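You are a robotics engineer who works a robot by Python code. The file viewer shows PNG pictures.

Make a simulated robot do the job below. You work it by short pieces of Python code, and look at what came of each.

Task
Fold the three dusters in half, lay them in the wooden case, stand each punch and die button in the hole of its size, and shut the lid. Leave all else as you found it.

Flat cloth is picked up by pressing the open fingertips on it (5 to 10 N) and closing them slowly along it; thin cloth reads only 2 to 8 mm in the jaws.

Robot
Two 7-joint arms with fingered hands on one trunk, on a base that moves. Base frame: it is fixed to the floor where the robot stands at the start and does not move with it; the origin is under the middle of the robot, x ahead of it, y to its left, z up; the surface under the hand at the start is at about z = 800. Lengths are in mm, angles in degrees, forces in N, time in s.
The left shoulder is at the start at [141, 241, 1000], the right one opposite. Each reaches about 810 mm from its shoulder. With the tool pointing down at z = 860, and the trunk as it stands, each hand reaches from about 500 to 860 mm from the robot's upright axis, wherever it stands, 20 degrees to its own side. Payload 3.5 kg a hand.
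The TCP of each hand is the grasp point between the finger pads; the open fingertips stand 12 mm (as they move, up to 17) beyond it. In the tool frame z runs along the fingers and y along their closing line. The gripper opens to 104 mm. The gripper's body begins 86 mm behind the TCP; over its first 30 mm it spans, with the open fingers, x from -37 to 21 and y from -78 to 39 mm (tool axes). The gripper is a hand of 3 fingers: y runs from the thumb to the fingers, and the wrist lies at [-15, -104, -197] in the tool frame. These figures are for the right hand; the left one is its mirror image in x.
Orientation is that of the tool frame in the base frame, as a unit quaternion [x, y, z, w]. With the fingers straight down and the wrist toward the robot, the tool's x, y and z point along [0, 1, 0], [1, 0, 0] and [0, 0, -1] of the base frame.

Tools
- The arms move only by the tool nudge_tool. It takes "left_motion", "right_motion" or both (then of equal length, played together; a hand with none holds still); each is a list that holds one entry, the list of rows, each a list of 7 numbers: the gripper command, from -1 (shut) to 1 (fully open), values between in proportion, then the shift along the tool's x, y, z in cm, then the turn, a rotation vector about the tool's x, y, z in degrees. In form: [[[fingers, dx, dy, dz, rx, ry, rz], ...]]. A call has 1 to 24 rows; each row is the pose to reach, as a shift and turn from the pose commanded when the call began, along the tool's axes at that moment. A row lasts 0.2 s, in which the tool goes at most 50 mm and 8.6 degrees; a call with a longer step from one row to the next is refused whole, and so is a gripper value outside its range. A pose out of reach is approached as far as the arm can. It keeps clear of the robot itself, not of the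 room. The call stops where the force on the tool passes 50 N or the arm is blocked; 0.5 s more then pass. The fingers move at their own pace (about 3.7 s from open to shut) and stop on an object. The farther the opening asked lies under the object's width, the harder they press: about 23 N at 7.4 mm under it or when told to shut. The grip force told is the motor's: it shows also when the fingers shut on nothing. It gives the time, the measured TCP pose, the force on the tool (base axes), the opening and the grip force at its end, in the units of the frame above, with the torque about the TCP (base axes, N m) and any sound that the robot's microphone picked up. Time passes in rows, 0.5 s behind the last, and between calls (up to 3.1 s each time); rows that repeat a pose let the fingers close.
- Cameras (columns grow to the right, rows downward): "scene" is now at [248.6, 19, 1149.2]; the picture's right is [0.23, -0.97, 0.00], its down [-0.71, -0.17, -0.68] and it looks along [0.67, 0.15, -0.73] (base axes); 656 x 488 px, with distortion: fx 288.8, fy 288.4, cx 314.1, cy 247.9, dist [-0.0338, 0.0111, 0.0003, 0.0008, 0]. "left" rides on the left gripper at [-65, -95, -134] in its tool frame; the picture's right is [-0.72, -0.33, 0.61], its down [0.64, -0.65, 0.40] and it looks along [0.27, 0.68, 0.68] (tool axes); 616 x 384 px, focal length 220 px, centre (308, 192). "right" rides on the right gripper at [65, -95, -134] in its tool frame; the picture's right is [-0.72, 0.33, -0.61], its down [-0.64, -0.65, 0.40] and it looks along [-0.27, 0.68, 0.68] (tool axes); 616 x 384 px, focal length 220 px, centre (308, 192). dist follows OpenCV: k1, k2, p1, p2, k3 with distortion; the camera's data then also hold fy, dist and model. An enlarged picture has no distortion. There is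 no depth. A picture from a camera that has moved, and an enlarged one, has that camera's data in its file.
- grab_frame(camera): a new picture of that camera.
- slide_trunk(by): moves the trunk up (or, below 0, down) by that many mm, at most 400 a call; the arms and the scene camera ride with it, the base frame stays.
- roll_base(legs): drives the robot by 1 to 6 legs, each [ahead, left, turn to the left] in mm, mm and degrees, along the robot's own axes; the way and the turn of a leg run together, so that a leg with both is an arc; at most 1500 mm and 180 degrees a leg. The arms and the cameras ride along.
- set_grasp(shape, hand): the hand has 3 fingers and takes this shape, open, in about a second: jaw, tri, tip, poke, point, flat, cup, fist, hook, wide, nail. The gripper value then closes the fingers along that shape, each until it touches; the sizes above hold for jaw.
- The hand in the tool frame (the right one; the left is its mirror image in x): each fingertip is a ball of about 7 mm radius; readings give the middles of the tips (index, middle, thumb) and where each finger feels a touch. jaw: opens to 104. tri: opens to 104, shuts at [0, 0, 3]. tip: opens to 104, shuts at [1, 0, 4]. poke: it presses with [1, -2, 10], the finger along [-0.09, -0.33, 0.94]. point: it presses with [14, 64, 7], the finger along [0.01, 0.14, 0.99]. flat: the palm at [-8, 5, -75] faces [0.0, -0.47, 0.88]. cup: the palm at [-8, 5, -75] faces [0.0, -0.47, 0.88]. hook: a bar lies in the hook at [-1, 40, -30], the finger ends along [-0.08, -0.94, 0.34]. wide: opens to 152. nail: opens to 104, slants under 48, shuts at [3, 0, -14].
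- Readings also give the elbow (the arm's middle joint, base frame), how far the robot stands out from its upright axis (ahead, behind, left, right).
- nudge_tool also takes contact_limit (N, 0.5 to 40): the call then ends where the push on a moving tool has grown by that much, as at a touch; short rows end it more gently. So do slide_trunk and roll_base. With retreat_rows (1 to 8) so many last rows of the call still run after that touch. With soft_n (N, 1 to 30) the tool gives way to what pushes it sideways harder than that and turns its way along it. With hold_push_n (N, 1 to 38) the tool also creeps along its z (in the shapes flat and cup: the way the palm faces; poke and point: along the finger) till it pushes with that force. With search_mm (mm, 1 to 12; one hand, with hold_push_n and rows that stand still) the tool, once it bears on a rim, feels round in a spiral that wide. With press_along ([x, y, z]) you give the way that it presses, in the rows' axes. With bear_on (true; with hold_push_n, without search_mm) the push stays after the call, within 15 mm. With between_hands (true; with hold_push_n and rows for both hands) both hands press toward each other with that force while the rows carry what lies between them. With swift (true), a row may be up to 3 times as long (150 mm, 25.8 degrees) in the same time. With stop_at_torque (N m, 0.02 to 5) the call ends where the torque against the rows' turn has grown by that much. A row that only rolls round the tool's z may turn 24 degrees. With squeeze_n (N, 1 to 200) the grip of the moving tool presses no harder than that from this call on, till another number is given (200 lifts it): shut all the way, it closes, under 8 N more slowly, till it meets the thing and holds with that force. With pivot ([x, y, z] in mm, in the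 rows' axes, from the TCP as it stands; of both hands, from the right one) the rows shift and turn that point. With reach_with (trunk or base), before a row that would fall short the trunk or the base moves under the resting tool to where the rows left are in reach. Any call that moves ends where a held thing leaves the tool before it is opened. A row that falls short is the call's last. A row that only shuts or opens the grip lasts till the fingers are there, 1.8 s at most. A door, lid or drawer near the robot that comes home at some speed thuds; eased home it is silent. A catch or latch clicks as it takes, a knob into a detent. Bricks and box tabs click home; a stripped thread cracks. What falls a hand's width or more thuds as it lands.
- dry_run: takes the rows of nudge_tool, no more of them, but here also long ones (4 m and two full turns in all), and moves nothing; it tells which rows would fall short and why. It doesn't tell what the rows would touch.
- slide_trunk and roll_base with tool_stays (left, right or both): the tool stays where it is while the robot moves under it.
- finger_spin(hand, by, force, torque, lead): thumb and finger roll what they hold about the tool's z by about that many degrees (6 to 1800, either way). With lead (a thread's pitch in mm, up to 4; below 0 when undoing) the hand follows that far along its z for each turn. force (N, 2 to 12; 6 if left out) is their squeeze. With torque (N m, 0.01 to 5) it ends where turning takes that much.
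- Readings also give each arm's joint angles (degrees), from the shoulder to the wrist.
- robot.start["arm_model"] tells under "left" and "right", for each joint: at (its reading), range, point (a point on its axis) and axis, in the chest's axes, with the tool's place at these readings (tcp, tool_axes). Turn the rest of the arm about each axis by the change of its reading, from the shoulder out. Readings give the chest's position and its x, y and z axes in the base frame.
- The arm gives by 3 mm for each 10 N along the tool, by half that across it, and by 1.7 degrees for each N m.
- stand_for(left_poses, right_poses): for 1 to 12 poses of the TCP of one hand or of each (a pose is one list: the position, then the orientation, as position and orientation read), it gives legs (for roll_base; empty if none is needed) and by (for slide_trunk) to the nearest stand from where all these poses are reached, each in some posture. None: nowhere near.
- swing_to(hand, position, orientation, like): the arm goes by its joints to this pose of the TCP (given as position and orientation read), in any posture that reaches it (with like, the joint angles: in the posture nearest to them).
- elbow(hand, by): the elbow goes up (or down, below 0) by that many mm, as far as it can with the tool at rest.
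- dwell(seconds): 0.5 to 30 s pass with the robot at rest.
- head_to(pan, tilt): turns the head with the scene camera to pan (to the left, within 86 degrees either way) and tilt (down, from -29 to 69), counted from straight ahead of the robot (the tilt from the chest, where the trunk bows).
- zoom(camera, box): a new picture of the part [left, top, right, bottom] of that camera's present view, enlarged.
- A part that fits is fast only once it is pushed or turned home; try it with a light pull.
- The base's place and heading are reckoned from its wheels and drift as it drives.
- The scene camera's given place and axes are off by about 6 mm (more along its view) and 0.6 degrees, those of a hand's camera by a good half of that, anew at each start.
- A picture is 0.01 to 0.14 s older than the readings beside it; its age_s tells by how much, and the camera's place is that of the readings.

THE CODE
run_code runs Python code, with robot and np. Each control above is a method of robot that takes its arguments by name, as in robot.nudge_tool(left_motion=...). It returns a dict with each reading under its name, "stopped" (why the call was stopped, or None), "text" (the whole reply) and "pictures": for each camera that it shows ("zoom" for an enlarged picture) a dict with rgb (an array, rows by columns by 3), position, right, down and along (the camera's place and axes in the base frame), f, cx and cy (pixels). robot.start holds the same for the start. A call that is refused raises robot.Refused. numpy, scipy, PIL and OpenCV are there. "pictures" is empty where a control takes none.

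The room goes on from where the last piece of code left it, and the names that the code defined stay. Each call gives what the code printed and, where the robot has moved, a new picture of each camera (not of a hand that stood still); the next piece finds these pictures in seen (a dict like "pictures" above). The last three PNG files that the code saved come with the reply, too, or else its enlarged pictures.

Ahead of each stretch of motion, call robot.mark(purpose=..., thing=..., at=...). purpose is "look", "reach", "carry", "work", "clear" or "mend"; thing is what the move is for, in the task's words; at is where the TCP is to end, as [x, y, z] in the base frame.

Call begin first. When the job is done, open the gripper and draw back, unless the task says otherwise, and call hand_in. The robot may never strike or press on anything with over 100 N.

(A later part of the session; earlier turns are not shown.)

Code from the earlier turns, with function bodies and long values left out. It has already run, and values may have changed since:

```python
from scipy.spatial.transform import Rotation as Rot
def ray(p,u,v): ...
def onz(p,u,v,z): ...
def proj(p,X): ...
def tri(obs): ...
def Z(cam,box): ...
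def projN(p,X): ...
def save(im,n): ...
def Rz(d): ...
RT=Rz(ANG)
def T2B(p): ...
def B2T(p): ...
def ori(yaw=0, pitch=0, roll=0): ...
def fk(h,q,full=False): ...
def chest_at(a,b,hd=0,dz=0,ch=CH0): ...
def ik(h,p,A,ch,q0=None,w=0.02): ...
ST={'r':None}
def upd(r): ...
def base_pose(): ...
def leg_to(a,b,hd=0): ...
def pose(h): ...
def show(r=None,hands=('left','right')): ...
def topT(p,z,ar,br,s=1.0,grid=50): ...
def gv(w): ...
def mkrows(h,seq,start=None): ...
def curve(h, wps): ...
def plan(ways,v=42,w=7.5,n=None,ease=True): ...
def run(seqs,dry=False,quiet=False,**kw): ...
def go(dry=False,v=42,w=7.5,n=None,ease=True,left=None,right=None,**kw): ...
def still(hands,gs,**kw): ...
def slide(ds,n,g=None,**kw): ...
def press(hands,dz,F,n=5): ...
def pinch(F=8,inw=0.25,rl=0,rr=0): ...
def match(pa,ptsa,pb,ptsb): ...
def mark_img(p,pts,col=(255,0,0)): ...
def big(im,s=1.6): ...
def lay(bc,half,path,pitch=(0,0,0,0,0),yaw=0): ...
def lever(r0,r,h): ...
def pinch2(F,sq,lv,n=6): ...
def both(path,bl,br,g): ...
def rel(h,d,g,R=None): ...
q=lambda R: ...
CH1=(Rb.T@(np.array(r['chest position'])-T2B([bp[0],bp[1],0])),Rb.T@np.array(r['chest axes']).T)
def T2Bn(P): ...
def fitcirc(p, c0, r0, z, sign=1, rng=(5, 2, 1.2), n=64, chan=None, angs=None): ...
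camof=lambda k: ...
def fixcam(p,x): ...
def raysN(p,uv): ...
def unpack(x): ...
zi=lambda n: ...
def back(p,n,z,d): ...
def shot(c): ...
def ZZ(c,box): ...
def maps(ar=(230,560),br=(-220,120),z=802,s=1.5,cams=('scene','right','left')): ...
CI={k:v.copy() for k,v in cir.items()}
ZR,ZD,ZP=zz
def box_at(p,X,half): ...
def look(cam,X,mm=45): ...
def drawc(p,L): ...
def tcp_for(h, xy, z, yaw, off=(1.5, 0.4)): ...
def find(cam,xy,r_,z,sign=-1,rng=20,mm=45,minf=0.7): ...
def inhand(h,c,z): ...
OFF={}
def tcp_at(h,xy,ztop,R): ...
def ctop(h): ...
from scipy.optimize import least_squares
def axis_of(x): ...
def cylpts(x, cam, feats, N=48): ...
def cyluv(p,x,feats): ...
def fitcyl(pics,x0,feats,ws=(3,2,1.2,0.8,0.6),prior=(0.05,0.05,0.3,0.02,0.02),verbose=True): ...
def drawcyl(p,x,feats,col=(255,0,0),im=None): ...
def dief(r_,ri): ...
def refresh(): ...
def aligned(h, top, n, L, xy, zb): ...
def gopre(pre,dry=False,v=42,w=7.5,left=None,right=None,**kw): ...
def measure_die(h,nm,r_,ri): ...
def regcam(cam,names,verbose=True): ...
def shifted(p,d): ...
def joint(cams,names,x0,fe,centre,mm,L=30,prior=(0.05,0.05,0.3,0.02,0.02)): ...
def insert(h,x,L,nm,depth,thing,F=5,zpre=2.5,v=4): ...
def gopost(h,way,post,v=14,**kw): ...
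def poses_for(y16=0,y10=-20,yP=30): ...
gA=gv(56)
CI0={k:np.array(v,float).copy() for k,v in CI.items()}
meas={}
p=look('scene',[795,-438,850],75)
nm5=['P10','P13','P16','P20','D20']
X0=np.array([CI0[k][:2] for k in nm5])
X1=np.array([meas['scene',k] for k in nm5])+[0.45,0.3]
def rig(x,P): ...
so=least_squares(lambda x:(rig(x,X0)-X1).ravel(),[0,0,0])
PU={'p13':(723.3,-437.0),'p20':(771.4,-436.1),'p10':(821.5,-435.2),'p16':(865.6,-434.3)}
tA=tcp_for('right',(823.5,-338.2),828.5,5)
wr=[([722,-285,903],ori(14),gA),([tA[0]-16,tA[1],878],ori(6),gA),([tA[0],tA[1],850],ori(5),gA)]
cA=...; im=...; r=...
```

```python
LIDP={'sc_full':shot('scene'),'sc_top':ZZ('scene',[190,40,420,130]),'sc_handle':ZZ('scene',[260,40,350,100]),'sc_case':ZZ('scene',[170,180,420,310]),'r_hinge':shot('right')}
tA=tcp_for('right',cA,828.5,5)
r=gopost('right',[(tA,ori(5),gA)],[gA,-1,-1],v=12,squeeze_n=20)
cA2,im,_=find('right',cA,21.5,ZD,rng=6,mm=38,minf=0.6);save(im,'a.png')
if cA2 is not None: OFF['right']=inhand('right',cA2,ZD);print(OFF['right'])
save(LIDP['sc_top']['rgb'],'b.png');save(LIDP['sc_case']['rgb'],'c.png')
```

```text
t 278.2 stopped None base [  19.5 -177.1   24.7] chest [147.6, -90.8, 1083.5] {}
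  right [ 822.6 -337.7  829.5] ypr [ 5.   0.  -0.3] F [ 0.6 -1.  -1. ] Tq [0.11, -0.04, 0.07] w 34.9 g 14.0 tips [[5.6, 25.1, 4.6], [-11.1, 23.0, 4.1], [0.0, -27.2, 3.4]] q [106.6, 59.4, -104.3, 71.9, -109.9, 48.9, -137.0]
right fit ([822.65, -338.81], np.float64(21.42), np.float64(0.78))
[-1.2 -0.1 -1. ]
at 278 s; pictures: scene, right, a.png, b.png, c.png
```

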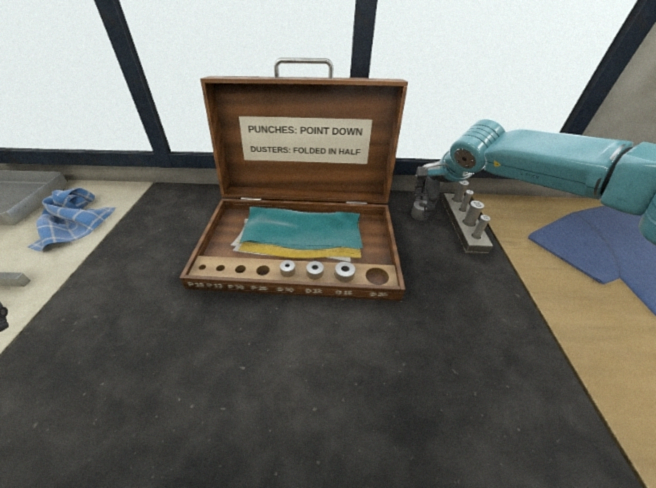

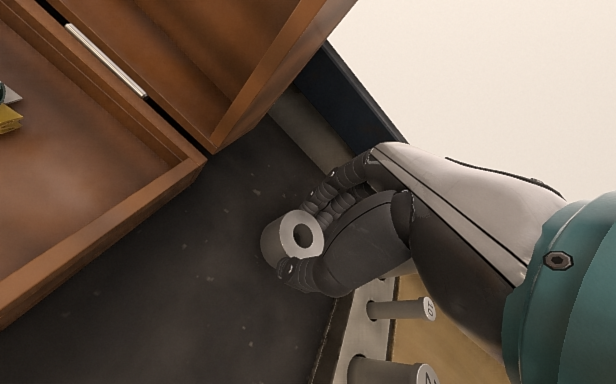

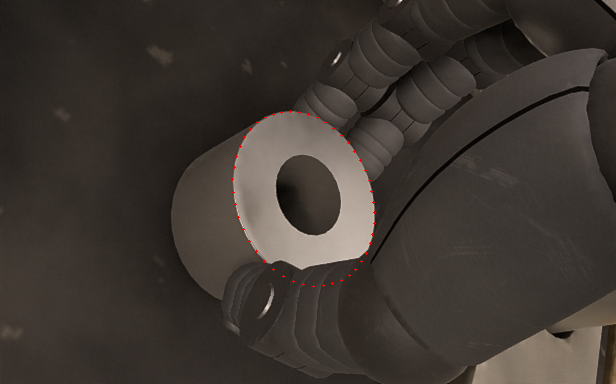

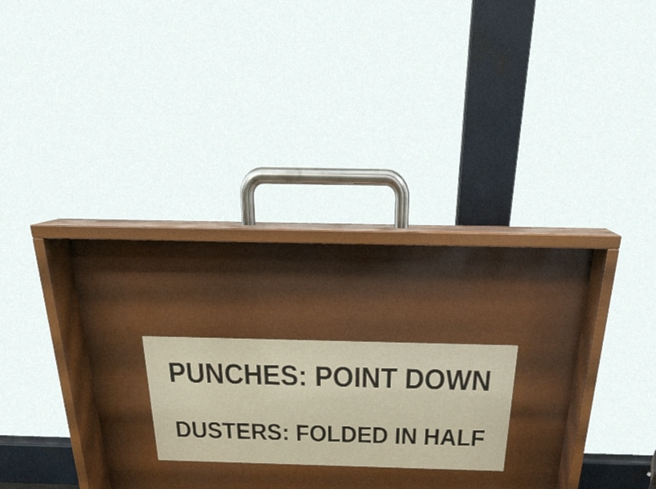

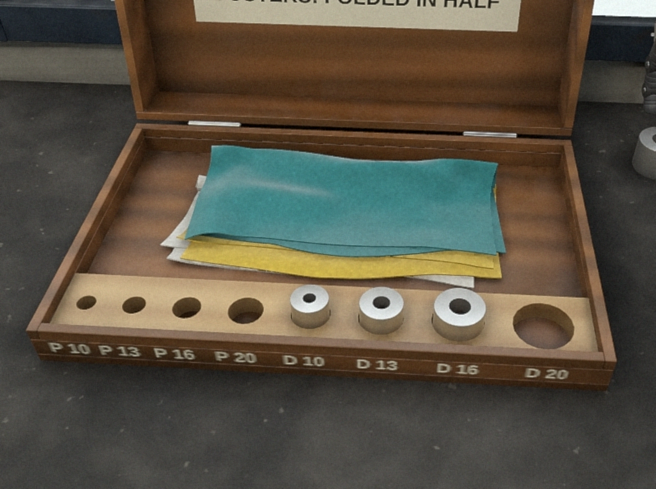

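```python
p=look('scene',[580,-230,828],45);save(p['rgb'],'a.png');pp0=p
print(CI['D20'])
for nm,uv,z in(('rack rr',(589,298),ZR),('rim outer fr',(616,360),834),('rim inner fr',(603,352),834),('rim outer fl',(26,331),834),('rim outer br',(574,141),834),('rim outer bl',(137,124),834)):
    print(nm,B2T(onz(LIDP['sc_case'],*uv,z)))
```

```text
[ 589.9 -211.3   21.9]
rack rr [ 619.5 -247.8  823.1]
rim outer fr [ 552.5 -255.7  834. ]
rim inner fr [ 558.7 -247.9  834. ]
rim outer fl [544.9 151.2 834. ]
rim outer br [ 808.6 -254.8  834. ]
rim outer bl [803.  155.1 834. ]
at 278 s; pictures: a.png
```

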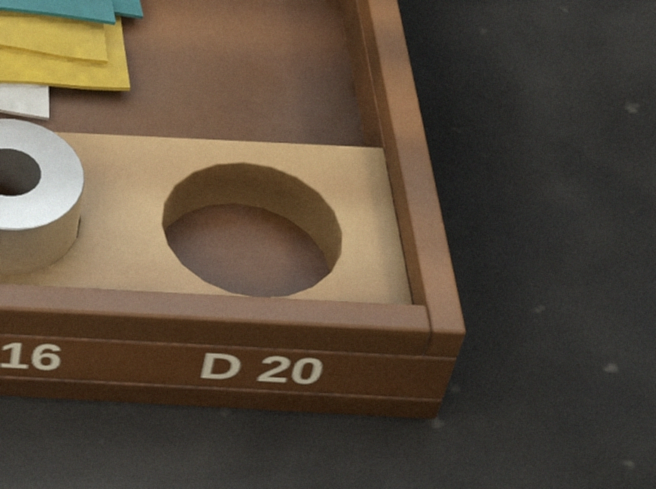

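```python
R50=ori(50)
hv=tcp_at('right',np.array(CI['D20'][:2])+[0.8,0.8],ZR+30+7,R50)
wr=[([819,-338,862],ori(6),-1),([740,-318,888],ori(17),-1),([hv[0]+13,hv[1]-8,887],ori(46),-1),(hv,R50,-1)]
r=go(right=wr,dry=True)
if 'every row is in reach' in r['text']:
    robot.mark(purpose='carry',thing='die button D20',at=T2B(hv).tolist())
    r=go(right=wr,v=36);print(ctop('right'))
    x=joint(['right','scene'],['P20','P16','P13'],[*(ctop('right')-[1,1,0]),0,0],dief(21.5,10.1),[590,-211,843],35,prior=(0.05,0.05,1,0.02,0.02));print(CI['D20'])
```

```text
every row is in reach
right fingertips at the last pose, as now bent (base frame): [[627.0, 58.0, 854.0], [643.0, 51.0, 854.0], [617.0, 6.0, 855.0]]
t 281.0 stopped None base [  19.5 -177.1   24.7] chest [148.1, -90.4, 1082.5] {}
  right [ 588.7 -210.8  858.1] ypr [49.9 -0.   0. ] F [ 0.8 -0.5 -3.5] Tq [0.12, 0.08, 0.07] w 33.0 g 19.9 tips [[6.4, 24.2, 3.8], [-10.6, 21.8, 4.5], [0.2, -25.4, 2.8]] q [113.9, 73.8, -105.5, 125.3, -111.3, 50.9, -146.0]
[ 589.5 -211.6  859.1]
   right P20 ([1.59, 1.8], np.float64(13.1), np.float64(1.0))
   right P16 ([1.58, 2.1], np.float64(10.6), np.float64(1.0))
   right P13 ([1.65, 2.43], np.float64(8.6), np.float64(1.0))
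   scene P20 ([-0.33, -0.26], np.float64(13.09), np.float64(1.0))
   scene P16 ([-0.46, -0.25], np.float64(10.6), np.float64(1.0))
   scene P13 ([-0.37, -0.3], np.float64(8.61), np.float64(1.0))
cyl [589.35, -212.7, 857.59, 0.34, -0.27] inl 198 of 234 rms 0.18
foot [589.17, -212.55, 827.59]
[ 589.9 -211.3   21.9]
at 281 s; pictures: scene, right, a.png, b.png
```

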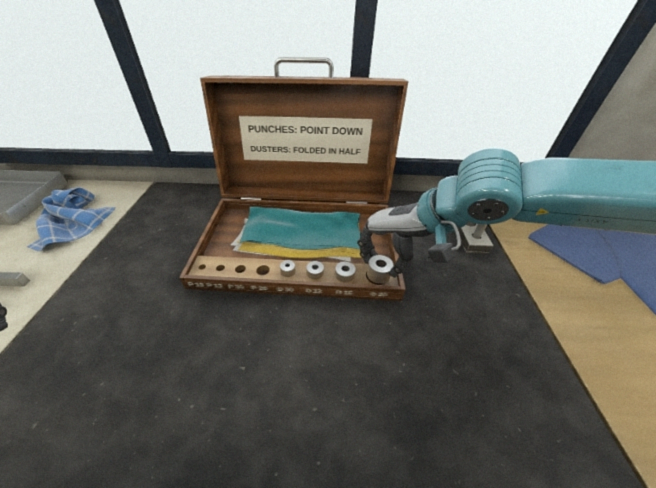

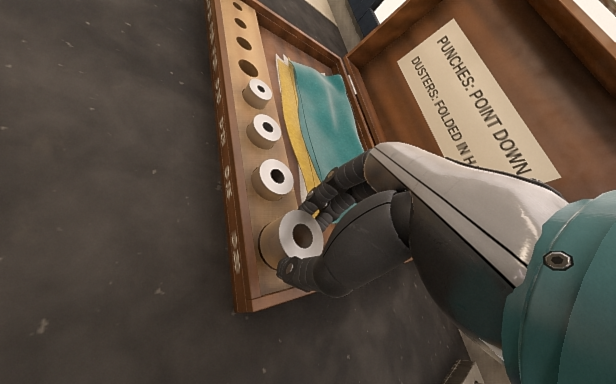

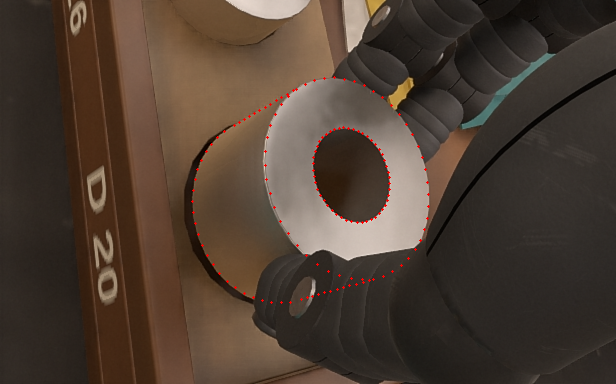

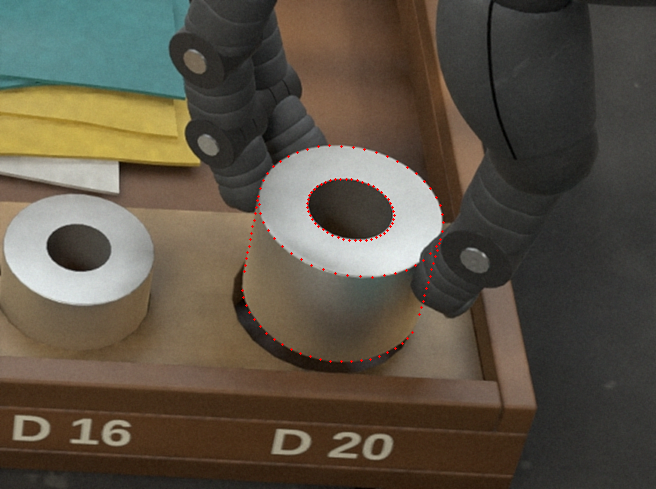

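```python
cs,_,_=find('scene',CI['D16'][:2],18.5,838.8,rng=5,mm=35);cr,_,_=find('right',CI['D16'][:2],18.5,838.8,rng=5,mm=35)
ds=np.array([-0.4,-0.27]);dr=cr-(cs-ds);print(dr)
pS=shifted(look('scene',[590,-211,843],35),ds);pR=shifted(look('right',[590,-211,843],35),dr);fe=dief(21.42,10.1)
for ps in([pS],[pR],[pS,pR]):
    x=fitcyl(ps,[588.5,-212.5,858.5,0,0],fe,prior=(0.05,0.05,0.3,0.02,0.02));print('   foot',np.round(x[:3]-30*axis_of(x)[0],2).tolist())
for p in(pS,pR):
    f=fitcirc(p,CI['D20'][:2],22,ZR,sign=1,rng=(1,0.8,0.6),angs=(100,250));print(f and (np.round(f['c'],2).tolist(),f['r'],f['frac']))
```

```text
scene fit ([588.62, -150.32], np.float64(18.26), np.float64(1.0))
right fit ([590.67, -148.62], np.float64(18.31), np.float64(0.98))
[1.6 1.4]
cyl [590.32, -212.8, 856.67, -0.12, -0.05] inl 116 of 125 rms 0.15
   foot [590.38, -212.77, 826.67]
cyl [588.68, -212.19, 858.29, 0.51, 0.02] inl 107 of 116 rms 0.14
   foot [588.41, -212.2, 828.3]
cyl [588.44, -212.34, 858.58, 0.25, -0.16] inl 215 of 243 rms 0.17
   foot [588.31, -212.25, 828.58]
([590.03, -211.36], np.float64(22.141072833098217), np.float64(0.875))
([590.04, -211.56], np.float64(22.231596856851993), np.float64(0.953125))
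at 281 s; pictures: 644_zoom.png, 646_zoom.png, 648_zoom.png
```

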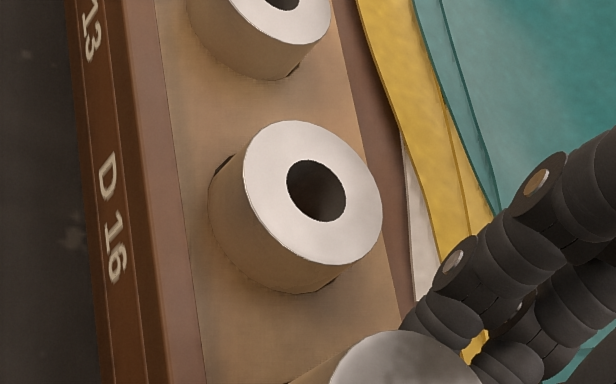

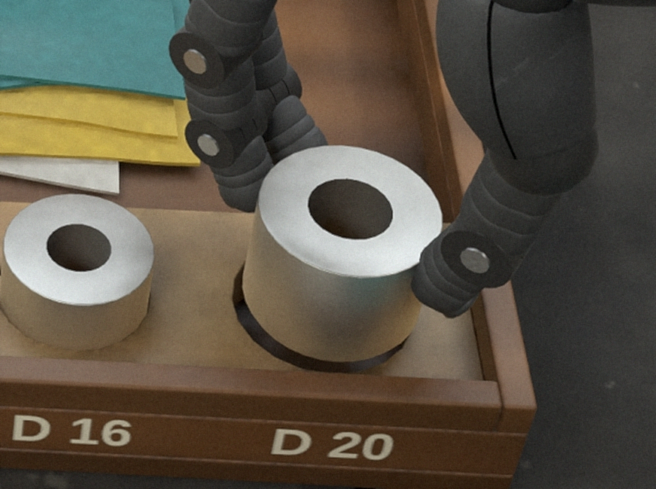

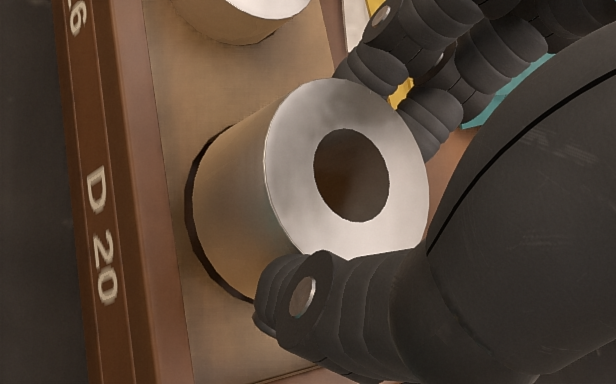

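```python
x=x+np.array([0.1,0,-0.1,0,0])
r=insert('right',x,30,'D20',13.5,'die button D20')
save(look('right',[590,-211,830],35)['rgb'],'a.png');save(look('scene',[590,-211,830],35)['rgb'],'b.png')
```

```text
[ 590.  -209.8  855.3] [ 590.  -209.8  839.3]
t 282.7 stopped None base [  19.5 -177.1   24.7] chest [148.0, -90.5, 1082.6] {}
  right [ 591.2 -209.6  840. ] ypr [50.2  0.1 -0.2] F [ 0.4 -0.6 -3.1] Tq [0.04, 0.08, 0.07] w 32.3 g 20.0 tips [[6.4, 24.2, 3.8], [-10.6, 21.8, 4.5], [0.2, -25.4, 2.8]] q [111.2, 73.2, -106.3, 124.4, -114.6, 48.4, -145.1]
at 283 s; pictures: scene, right, a.png, b.png
```

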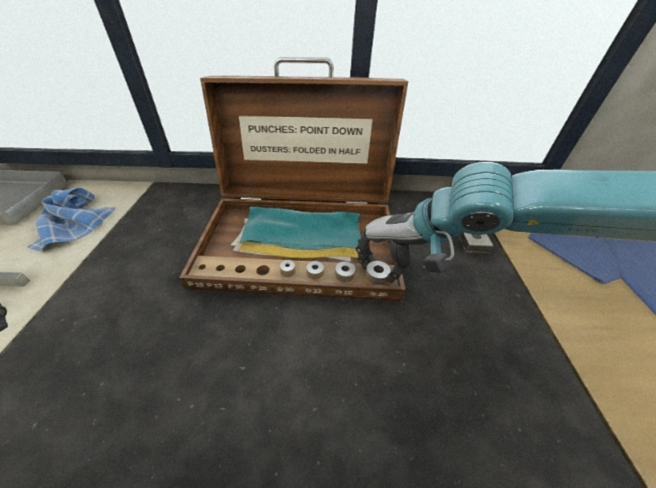

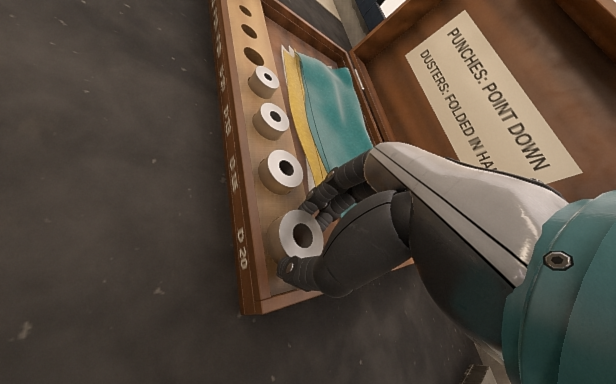

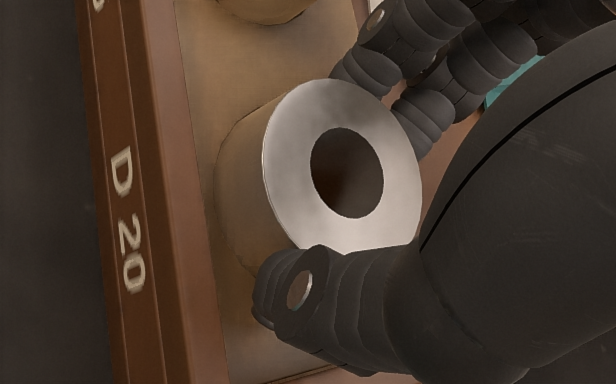

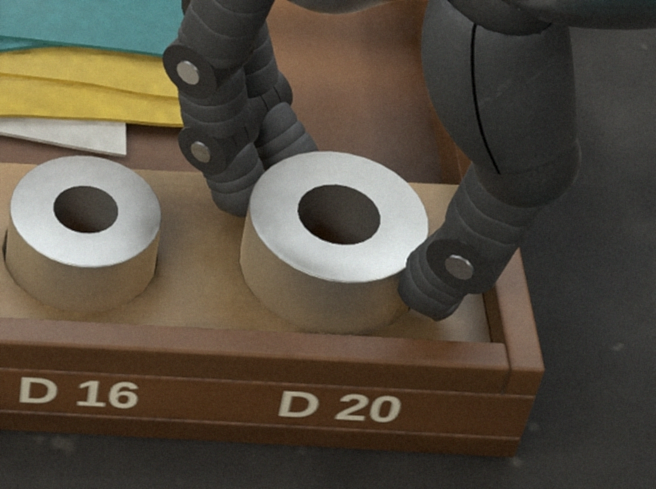

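```python
ch=chest_at(19.5,-177.1,24.7,ch=CH1);q00=np.array(ST['r']['right_joint angles'])
for nm,ys in(('p10',(-55,-45,-35)),('p13',(-45,-30,-20)),('p16',(-15,0,10)),('p20',(-10,0,10))):
    for y_ in ys:
        for z_ in(865,925):
            q_,e,el=ik('right',T2B([*PU[nm],z_]),ori(y_),ch,q0=q00);print(nm,y_,z_,round(float(e),1),np.round(q_).astype(int).tolist(),el)
for nm in('P10','P13','P20'):
    for y_ in(15,25,35):
        q_,e,el=ik('right',T2B([*CI[nm][:2],870]),ori(y_),ch,q0=q00);print(nm,y_,round(float(e),1),np.round(q_).astype(int).tolist(),el)
```

```text
p10 -55 865 0.0 [111, 54, -107, 61, -118, 81, -89] [ 496.1 -472.9 1095.1]
p10 -55 925 0.0 [118, 53, -106, 60, -117, 87, -94] [ 493.8 -472.5 1118.8]
p10 -45 865 0.0 [112, 58, -107, 66, -119, 76, -96] [ 486.5 -492.4 1094.8]
p10 -45 925 0.0 [119, 58, -105, 65, -118, 82, -101] [ 484.3 -492.2 1117. ]
p10 -35 865 0.0 [112, 62, -106, 70, -119, 70, -105] [ 477.1 -508.9 1093.8]
p10 -35 925 0.0 [119, 61, -105, 69, -117, 77, -110] [ 475.1 -508.8 1114.5]
p13 -45 865 0.0 [114, 75, -105, 99, -125, 88, -83] [ 434.5 -563.1 1089.7]
p13 -45 925 0.0 [121, 74, -102, 99, -122, 95, -89] [ 433.4 -563.  1104. ]
p13 -30 865 0.0 [114, 80, -104, 102, -126, 78, -97] [ 415.2 -581.2 1085.7]
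p13 -30 925 0.0 [121, 79, -101, 102, -122, 86, -103] [ 415.  -580.7 1097.2]
p13 -20 865 0.0 [114, 83, -104, 103, -125, 72, -108] [ 403.  -590.9 1083.3]
p13 -20 925 0.0 [121, 82, -100, 103, -120, 80, -114] [ 403.4 -590.3 1093.1]
p16 -15 865 0.0 [109, 57, -103, 52, -107, 55, -137] [ 489.8 -486.8 1087.1]
p16 -15 925 0.0 [115, 56, -102, 51, -106, 62, -141] [ 488.6 -485.8 1110. ]
p16 0 865 0.0 [107, 59, -99, 50, -96, 50, -160] [ 485.7 -494.8 1081.6]
p16 0 925 0.0 [114, 58, -98, 49, -97, 58, -162] [ 485.3 -493.2 1104.5]
p16 10 865 13.1 [108, 61, -102, 53, -90, 47, -170] [ 479.  -506.3 1084.9]
p16 10 925 15.5 [117, 61, -105, 53, -90, 54, -170] [ 476.4 -507.7 1110. ]
p20 -10 865 0.0 [114, 77, -105, 89, -118, 61, -125] [ 424.8 -572.6 1087.1]
p20 -10 925 0.0 [120, 77, -101, 88, -114, 69, -130] [ 424.3 -572.2 1099.6]
p20 0 865 0.0 [114, 79, -105, 88, -112, 55, -139] [ 418.7 -578.1 1085.8]
p20 0 925 0.0 [120, 79, -101, 87, -108, 64, -143] [ 418.5 -577.6 1097.3]
p20 10 865 0.0 [113, 80, -104, 85, -103, 51, -155] [ 415.6 -580.8 1084.8]
p20 10 925 0.0 [119, 79, -100, 84, -101, 60, -158] [ 415.7 -580.2 1095.8]
P10 15 0.0 [110, -1, -101, 69, -118, 77, -94] [ 477.9 -193.  1102.8]
P10 25 0.0 [110, 2, -100, 73, -118, 71, -102] [ 487.2 -209.3 1102.2]
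P10 35 0.0 [109, 5, -100, 75, -117, 65, -112] [ 494.3 -223.8 1101. ]
P13 15 0.0 [110, 6, -101, 80, -120, 78, -91] [ 496.2 -228.8 1106. ]
P13 25 0.0 [110, 10, -100, 83, -120, 73, -99] [ 502.9 -245.3 1104.6]
P13 35 0.0 [110, 13, -100, 85, -119, 66, -109] [ 508.  -260.  1103.3]
P20 15 0.0 [111, 23, -100, 101, -123, 81, -87] [ 518.8 -310.9 1107.7]
P20 25 0.0 [111, 26, -100, 103, -123, 75, -97] [ 520.7 -328.1 1105.6]
P20 35 0.0 [111, 29, -100, 103, -122, 68, -107] [ 521.5 -343.3 1104.4]
at 283 s; pictures: none, as the robot has not moved
```

```python
g41=gv(41);gp=gv(27);Ar=pose('right')[1]
t10=tcp_for('right',PU['p10'],865.5,-45,off=(2.2,0.4))
wr=[([591.2,-209.6,870],Ar,g41),([640,-300,912],ori(22),gv(34)),([760,-415,922],ori(-25),gp),([t10[0]-3,t10[1]+1,913],ori(-44),gp),([t10[0],t10[1],894],ori(-45),gp)]
r=gopre({'right':[g41]},right=wr,dry=True)
if 'every row is in reach' in r['text']:
    robot.mark(purpose='reach',thing='punch 10',at=T2B(t10).tolist())
    r=gopre({'right':[g41]},right=wr,v=38)
    c10,im,_=find('right',PU['p10'],8,ZP,rng=6,mm=40);save(im,'a.png')
    c10s,im,_=find('scene',PU['p10'],8,ZP,rng=6,mm=50);save(im,'b.png')
    save(look('scene',[588,-130,830],100)['rgb'],'c.png')
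```

```text
rows 19
every row is in reach
right fingertips at the last pose, as now bent (base frame): [[950.0, -88.0, 890.0], [942.0, -103.0, 890.0], [902.0, -74.0, 891.0]]
rows 19
t 287.5 stopped None base [  19.5 -177.1   24.7] chest [147.7, -90.8, 1083.5] {}
  right [ 822.1 -433.5  894.3] ypr [-44.8   0.1  -0.2] F [ 0.5 -0.3 -0.7] Tq [0.01, 0.02, 0.02] w 26.2 g 0.2 tips [[6.5, 19.6, 4.0], [-11.0, 20.5, 4.5], [0.3, -22.1, 2.8]] q [113.9, 57.5, -103.9, 65.5, -119.6, 79.6, -99.1]
right fit ([818.32, -435.64], np.float64(7.87), np.float64(0.8))
scene fit ([820.88, -435.33], np.float64(8.1), np.float64(0.58))
at 288 s; pictures: scene, right, a.png, b.png, c.png
```

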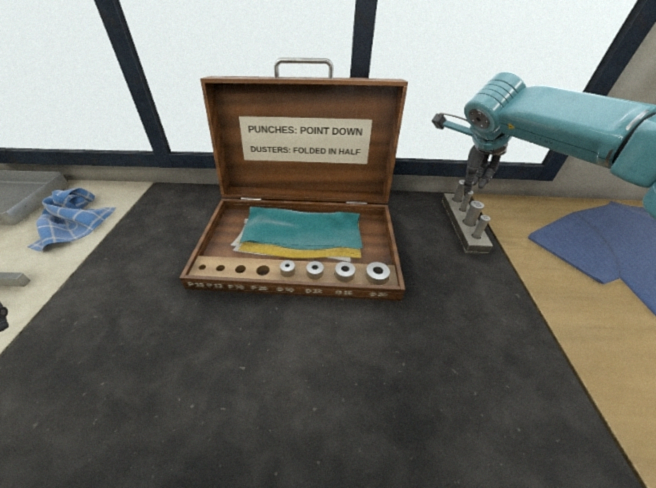

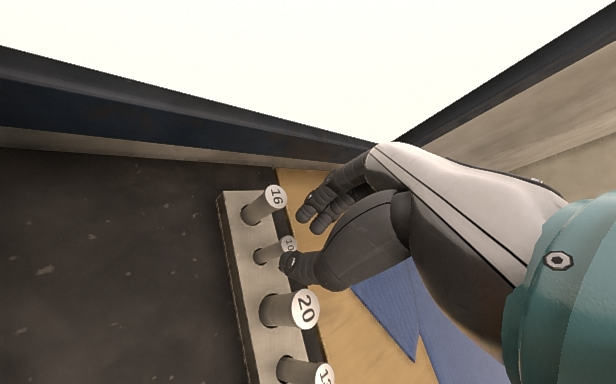

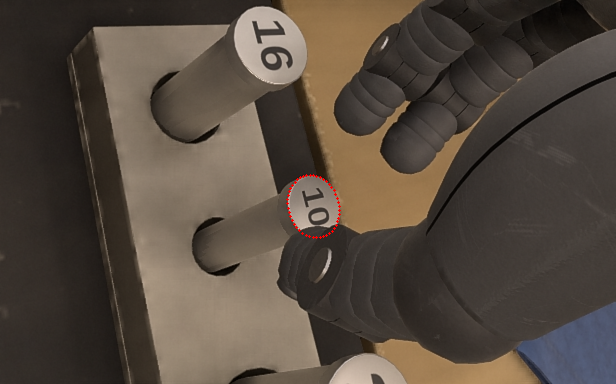

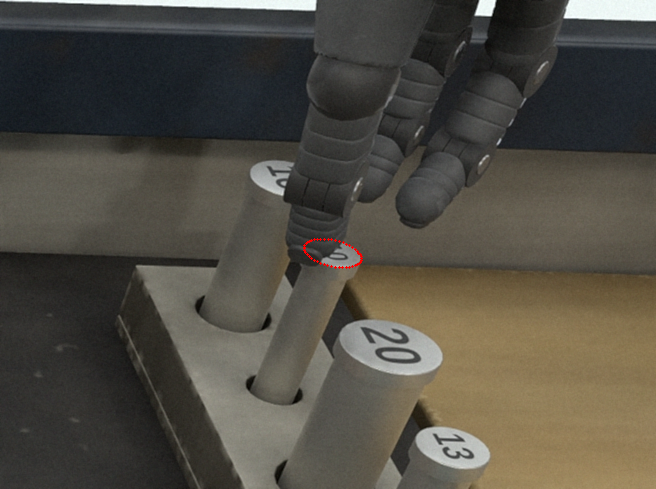

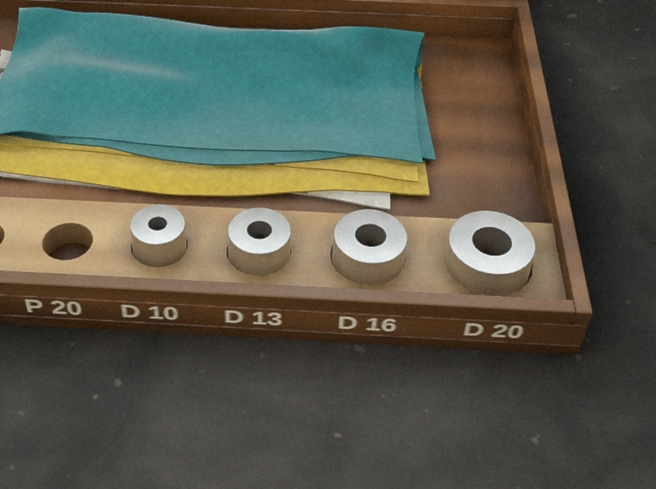

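```python
for nm,r_ in(('p16',11.5),('p20',14),('p13',9.5)):
    cr,_,pr=find('right',PU[nm],r_,ZP,rng=6,mm=30,minf=0.5);cs,_,ps=find('scene',PU[nm],r_,ZP,rng=6,mm=30,minf=0.5)
    if cr is not None and cs is not None:
        u1=projN(pr,T2Bn(np.array([[*cr,ZP]])));u2=projN(ps,T2Bn(np.array([[*cs,ZP]])))
        print(nm,tri([(pr,u1[0][0],u1[1][0]),(ps,u2[0][0],u2[1][0])]))
p=look('right',[863,-434.5,850],35);save(p['rgb'],'a.png')
def punf(rh,rs,d1=40,hh=5): return [('c',rh,0,'all'),('c',rh,hh,'front'),('s',rs,12,d1)]
x=fitcyl([p],[862.5,-434.5,ZP,0,0],punf(11.5,10),prior=(0.05,0.05,1,0.02,0.02));save(drawcyl(p,x,punf(11.5,10)),'a.png')
f=fitcirc(p,[862.5,-434.5],11,825,sign=1,rng=(4,1.5,1));print(f and (f['c'],f['r'],f['frac']))
p=look('right',[818.5,-435.5,850],35)
x=fitcyl([p],[818.5,-435.5,ZP,0,0],punf(8,6.5),prior=(0.05,0.05,1,0.02,0.02));save(drawcyl(p,x,punf(8,6.5)),'b.png')
```

```text
right fit ([862.42, -434.87], np.float64(11.4), np.float64(1.0))
scene fit ([864.91, -435.01], np.float64(11.72), np.float64(0.62))
p16 (array([962.1, -69.1, 876. ]), array([0., 0.]))
right fit ([767.95, -436.7], np.float64(13.83), np.float64(1.0))
scene fit ([771.0, -436.41], np.float64(13.94), np.float64(1.0))
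p20 (array([ 876.6, -106.4,  876. ]), array([0.2, 0.2]))
right fit ([719.54, -437.59], np.float64(9.39), np.float64(0.56))
scene fit ([722.88, -437.32], np.float64(9.42), np.float64(1.0))
p13 (array([ 832.8, -125.6,  876. ]), array([0.2, 0.2]))
cyl [862.41, -434.95, 874.1, 0.13, -0.49] inl 80 of 80 rms 0.09
(array([ 861.9, -433.8]), np.float64(12.041135160213527), np.float64(0.703125))
cyl [818.19, -435.86, 874.05, 0.06, -1.18] inl 67 of 71 rms 0.12
at 288 s; pictures: a.png, b.png
```

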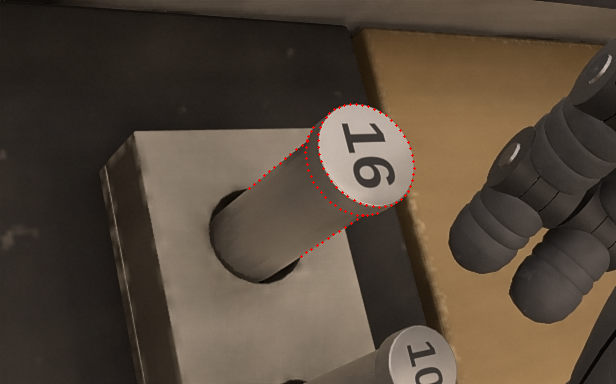

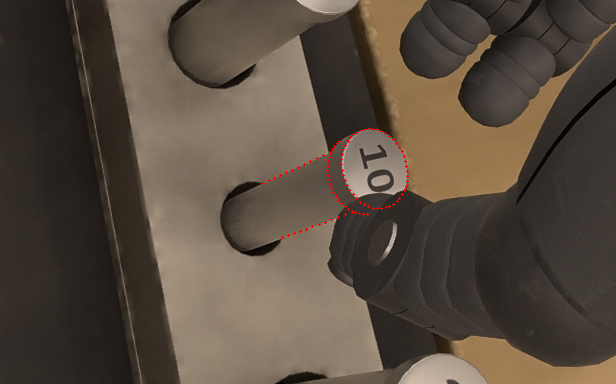

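```python
t10=tcp_for('right',(818.4,-435.4),866,-45,off=(2.0,0.4))
robot.mark(purpose='reach',thing='punch 10',at=T2B(t10).tolist())
r=gopost('right',[([t10[0],t10[1],887],ori(-45),gp),(t10,ori(-45),gp)],[gp,-1,-1],v=10,squeeze_n=15)
p=look('right',[818.5,-435.5,850],35);save(p['rgb'],'a.png')
p=look('scene',[820,-435.5,855],45);save(p['rgb'],'b.png');print(r.get('right_touch'))
```

```text
t 290.5 stopped None base [  19.5 -177.1   24.7] chest [147.7, -90.8, 1083.5] {}
  right [ 819.7 -433.3  866. ] ypr [-45.2  -0.2   0.1] F [ 1.  -0.4 -0.6] Tq [0.02, 0.05, 0.01] w 3.5 g 10.7 tips [[6.8, 9.8, 5.8], [-11.4, 5.3, 3.7], [-0.5, -11.0, 2.3]] q [110.7, 58.0, -104.2, 66.4, -120.1, 77.1, -96.1]
[[3.0, 5.9, 4.5], [-5.9, 3.2, 3.4], [-1.2, -4.9, 3.1]]
at 291 s; pictures: scene, right, a.png, b.png
```

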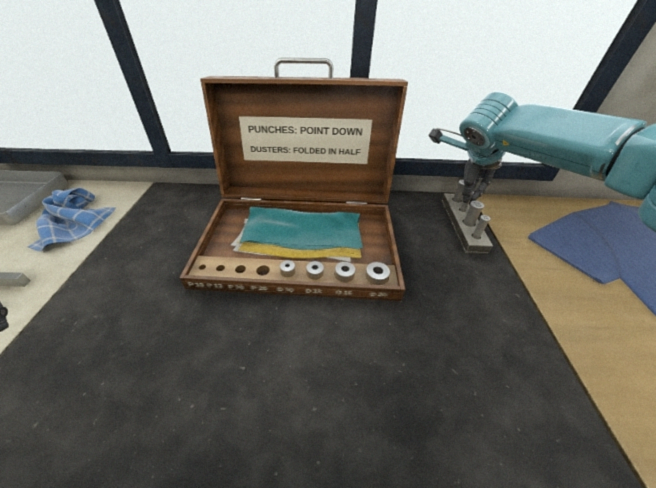

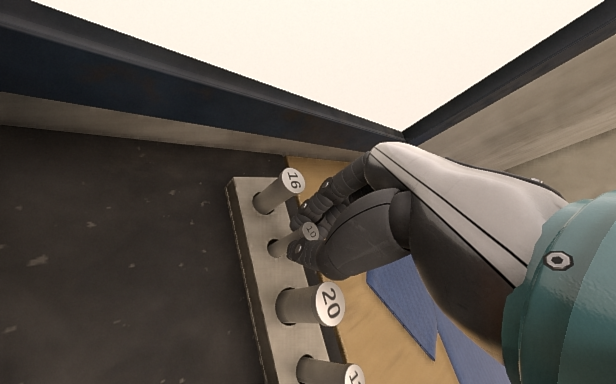

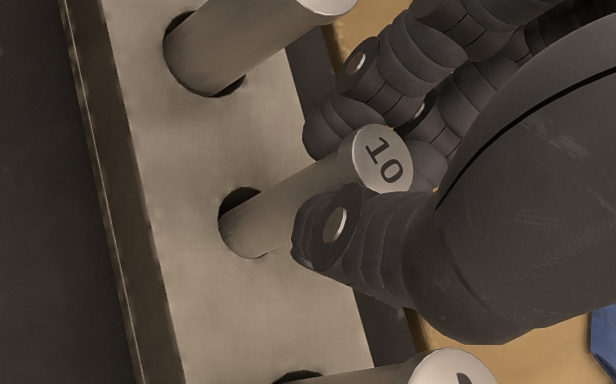

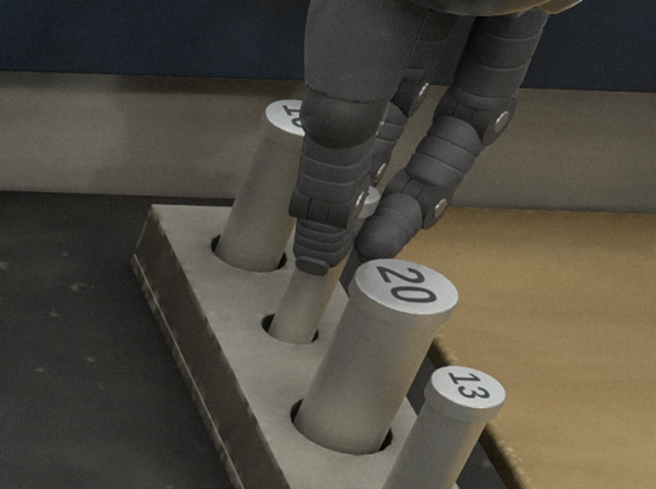

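```python
p=look('right',[818.5,-435.5,850],35)
fe=punf(8,6.5,45)
x=fitcyl([p],[818.5,-435.5,875,2,0],fe,prior=(0.05,0.05,1,0.02,0.02));save(drawcyl(p,x,fe),'a.png')
```

```text
cyl [818.86, -436.61, 874.93, 2.95, -2.01] inl 51 of 57 rms 0.15
at 291 s; pictures: a.png
```

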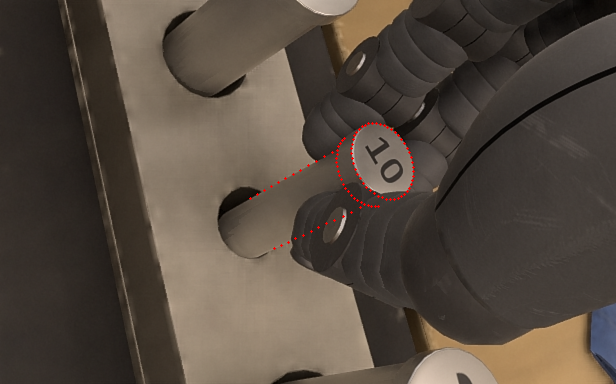

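```python
def set_inhand(h,x):
    p,A=pose(h);OFF[h]=A.T@(T2B(x[:3])-p);AX[h]=A.T@T2B(axis_of(x)[0])
AX={}
set_inhand('right',x);print(OFF['right'],AX['right'])
def upright(h,R):
    nb=R@AX[h];ax=np.cross(nb,[0,0,1]);return Rot.from_rotvec(ax/(np.linalg.norm(ax)+1e-9)*np.arcsin(np.linalg.norm(ax))).as_matrix()@R
def xnow(h):
    p,A=pose(h);n=RT.T@(A@AX[h]);return [*(RT.T@(p+A@OFF[h])),np.degrees(np.arctan2(n[0],n[2])),np.degrees(np.arctan2(n[1],n[2]))]
print(np.round(xnow('right'),2))
Rp=upright('right',ori(25))
hv=tcp_at('right',np.array(CI['P10'][:2])+[1,1.5],ZR+75+10,Rp)
p0=B2T(pose('right')[0]);A0=pose('right')[1]
wr=[(p0+[1.0,-0.7,22],A0,-1),(p0+[0,2,46],A0,-1),([770,-355,934],ori(-30),-1),([630,-30,940],ori(10),-1),([hv[0]+1,hv[1]-12,926],Rp,-1),(hv,Rp,-1)]
r=go(right=wr,dry=True)
if 'every row is in reach' in r['text']:
    robot.mark(purpose='carry',thing='punch 10',at=T2B(hv).tolist())
    r=go(right=wr,v=40);print(np.round(xnow('right'),2),r.get('right_touch'))
    for cam,nm in(('right','a.png'),('scene','b.png'),('left','c.png')): save(look(cam,[*CI['P10'][:2],860],50)['rgb'],nm)
```

```text
[-2.9  1.7 -8.9] [ 0.   0.1 -1. ]
[ 818.9 -436.6  874.9    3.    -2. ]
every row is in reach
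right fingertips at the last pose, as now bent (base frame): [[491.0, 357.0, 894.0], [501.0, 341.0, 895.0], [483.0, 336.0, 894.0]]
t 295.5 stopped None base [  19.5 -177.1   24.7] chest [147.8, -90.6, 1082.8] {}
  right [583.8 130.1 898.2] ypr [24.9  3.7  0.7] F [ 0.4 -0.7 -1.5] Tq [0.14, -0.0, 0.07] w 3.7 g 15.1 tips [[5.1, 11.2, 5.0], [-10.3, 3.3, 1.7], [0.1, -10.2, 0.8]] q [111.3, 2.9, -97.9, 75.5, -121.3, 73.2, -100.3]
[586.1 127.8 907.2  -0.4  -0. ] [[3.5, 6.9, 3.4], [-5.7, 3.6, 2.4], [0.3, -4.3, 2.6]]
at 296 s; pictures: scene, right, a.png, b.png, c.png
```

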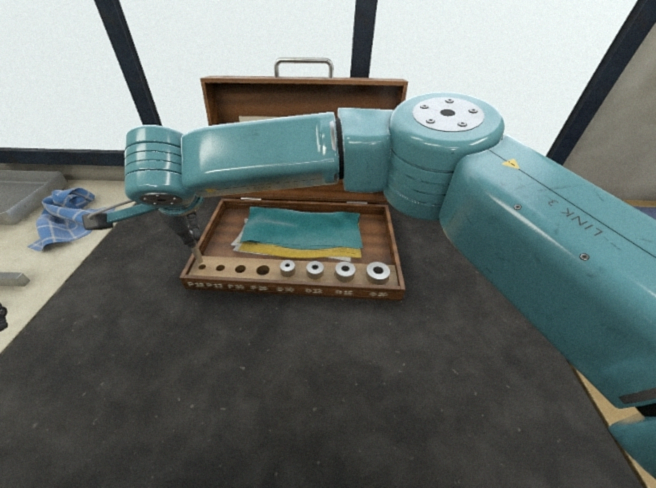

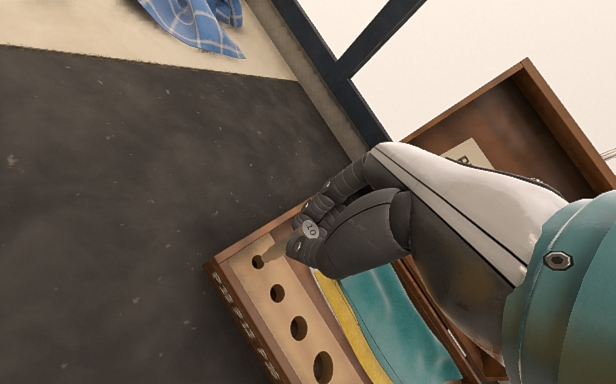

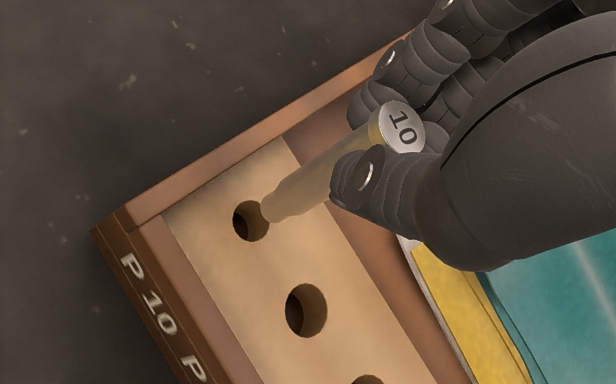

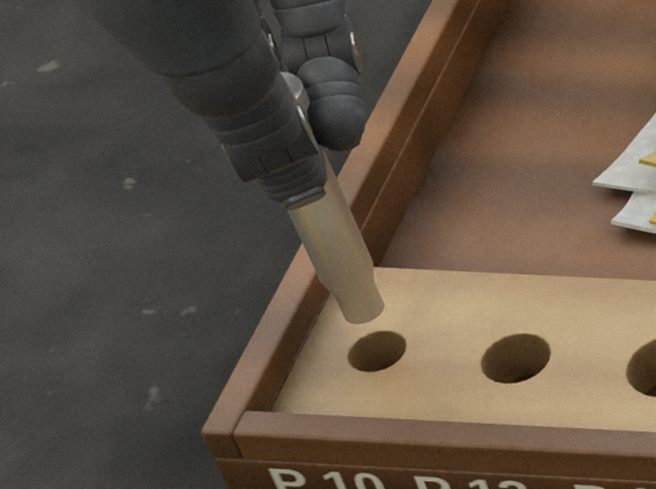

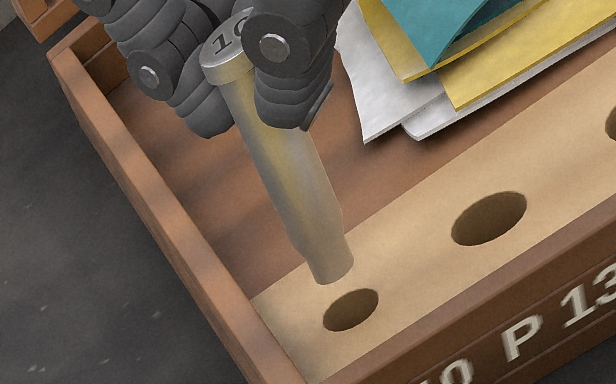

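```python
def punf2(rh,rs,rp,L=70): return [('c',rh,0,'all'),('c',rh,5,'front'),('s',rs,18,L-18),('s',rp,L-7,L-1),('c',rp,L,'front')]
for L in(70,):
    x=joint(['right','scene','left'],['P10','P13','P16'],np.array(xnow('right'))-[1,1.5,0,0,0],punf2(8,6.5,5,L),[*CI['P10'][:2],865],48,L=L,prior=(0.05,0.05,0.1,0.01,0.01))
print(CI['P10'])
```

```text
right P10 ([0.09, 0.78], np.float64(7.15), np.float64(0.84375))
   right P13 ([0.09, 0.84], np.float64(8.61), np.float64(1.0))
   right P16 ([0.11, 0.85], np.float64(10.61), np.float64(1.0))
   scene P10 ([-0.49, -0.28], np.float64(7.13), np.float64(1.0))
   scene P13 ([-0.38, -0.26], np.float64(8.62), np.float64(1.0))
   scene P16 ([-0.46, -0.19], np.float64(10.6), np.float64(1.0))
   left P10 ([-1.32, 0.22], np.float64(7.13), np.float64(1.0))
   left P13 ([-1.46, 0.36], np.float64(8.6), np.float64(1.0))
   left P16 ([-1.57, 0.45], np.float64(10.59), np.float64(1.0))
cyl [587.28, 129.49, 907.2, 1.07, 2.83] inl 277 of 316 rms 0.17
foot [585.97, 126.04, 837.3]
[585. 126.   7.]
at 296 s; pictures: a.png, b.png, c.png
```

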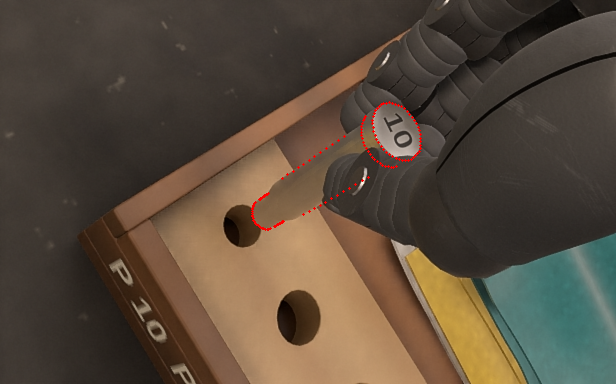

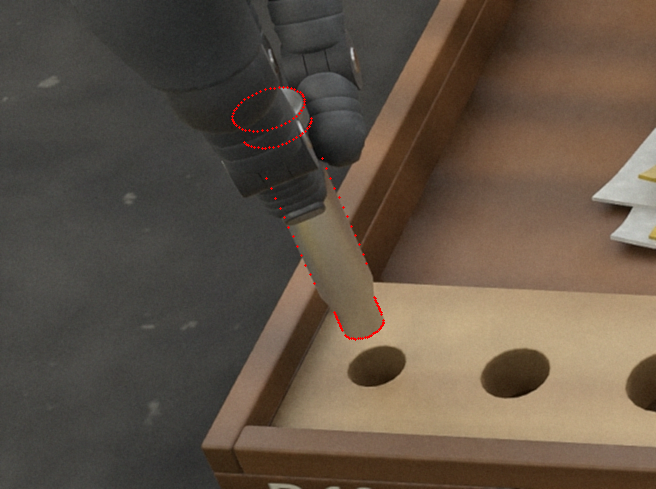

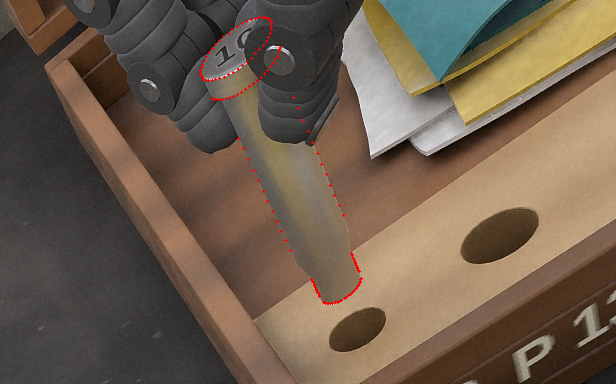

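```python
set_inhand('right',x)
r=insert('right',x,70,'P10',16,'punch 10',F=4,zpre=3,v=4)
x2=joint(['right','scene','left'],['P13','P16'],[*CI['P10'][:2],xnow('right')[2],0,0],punf(8,6.5,50),[*CI['P10'][:2],848],42,L=70,prior=(0.05,0.05,0.1,0.01,0.01))
```

```text
[581.7 127.1 887.1] [581.7 127.1 868.1]
t 298.3 stopped None base [  19.5 -177.1   24.7] chest [147.7, -90.7, 1082.8] {}
  right [581.9 127.3 868.5] ypr [24.7  5.7  2.8] F [ 0.7 -0.5  1. ] Tq [0.09, 0.03, 0.1] w 3.4 g 15.1 tips [[5.1, 11.2, 5.0], [-10.3, 3.3, 1.7], [0.1, -10.2, 0.8]] q [108.2, 5.1, -100.1, 79.9, -127.2, 70.3, -94.1]
   right P13 ([-0.07, 0.83], np.float64(8.6), np.float64(1.0))
   right P16 ([-0.07, 0.91], np.float64(10.57), np.float64(1.0))
   scene P13 ([-0.32, -0.28], np.float64(8.62), np.float64(1.0))
   scene P16 ([-0.41, -0.22], np.float64(10.61), np.float64(1.0))
   left P13 ([-1.46, 0.3], np.float64(8.61), np.float64(1.0))
   left P16 ([-1.61, 0.38], np.float64(10.57), np.float64(1.0))
cyl [584.91, 125.93, 878.15, 0.42, -0.06] inl 144 of 173 rms 0.19
foot [584.39, 126.01, 808.15]
at 298 s; pictures: scene, right, a.png, b.png, c.png
```

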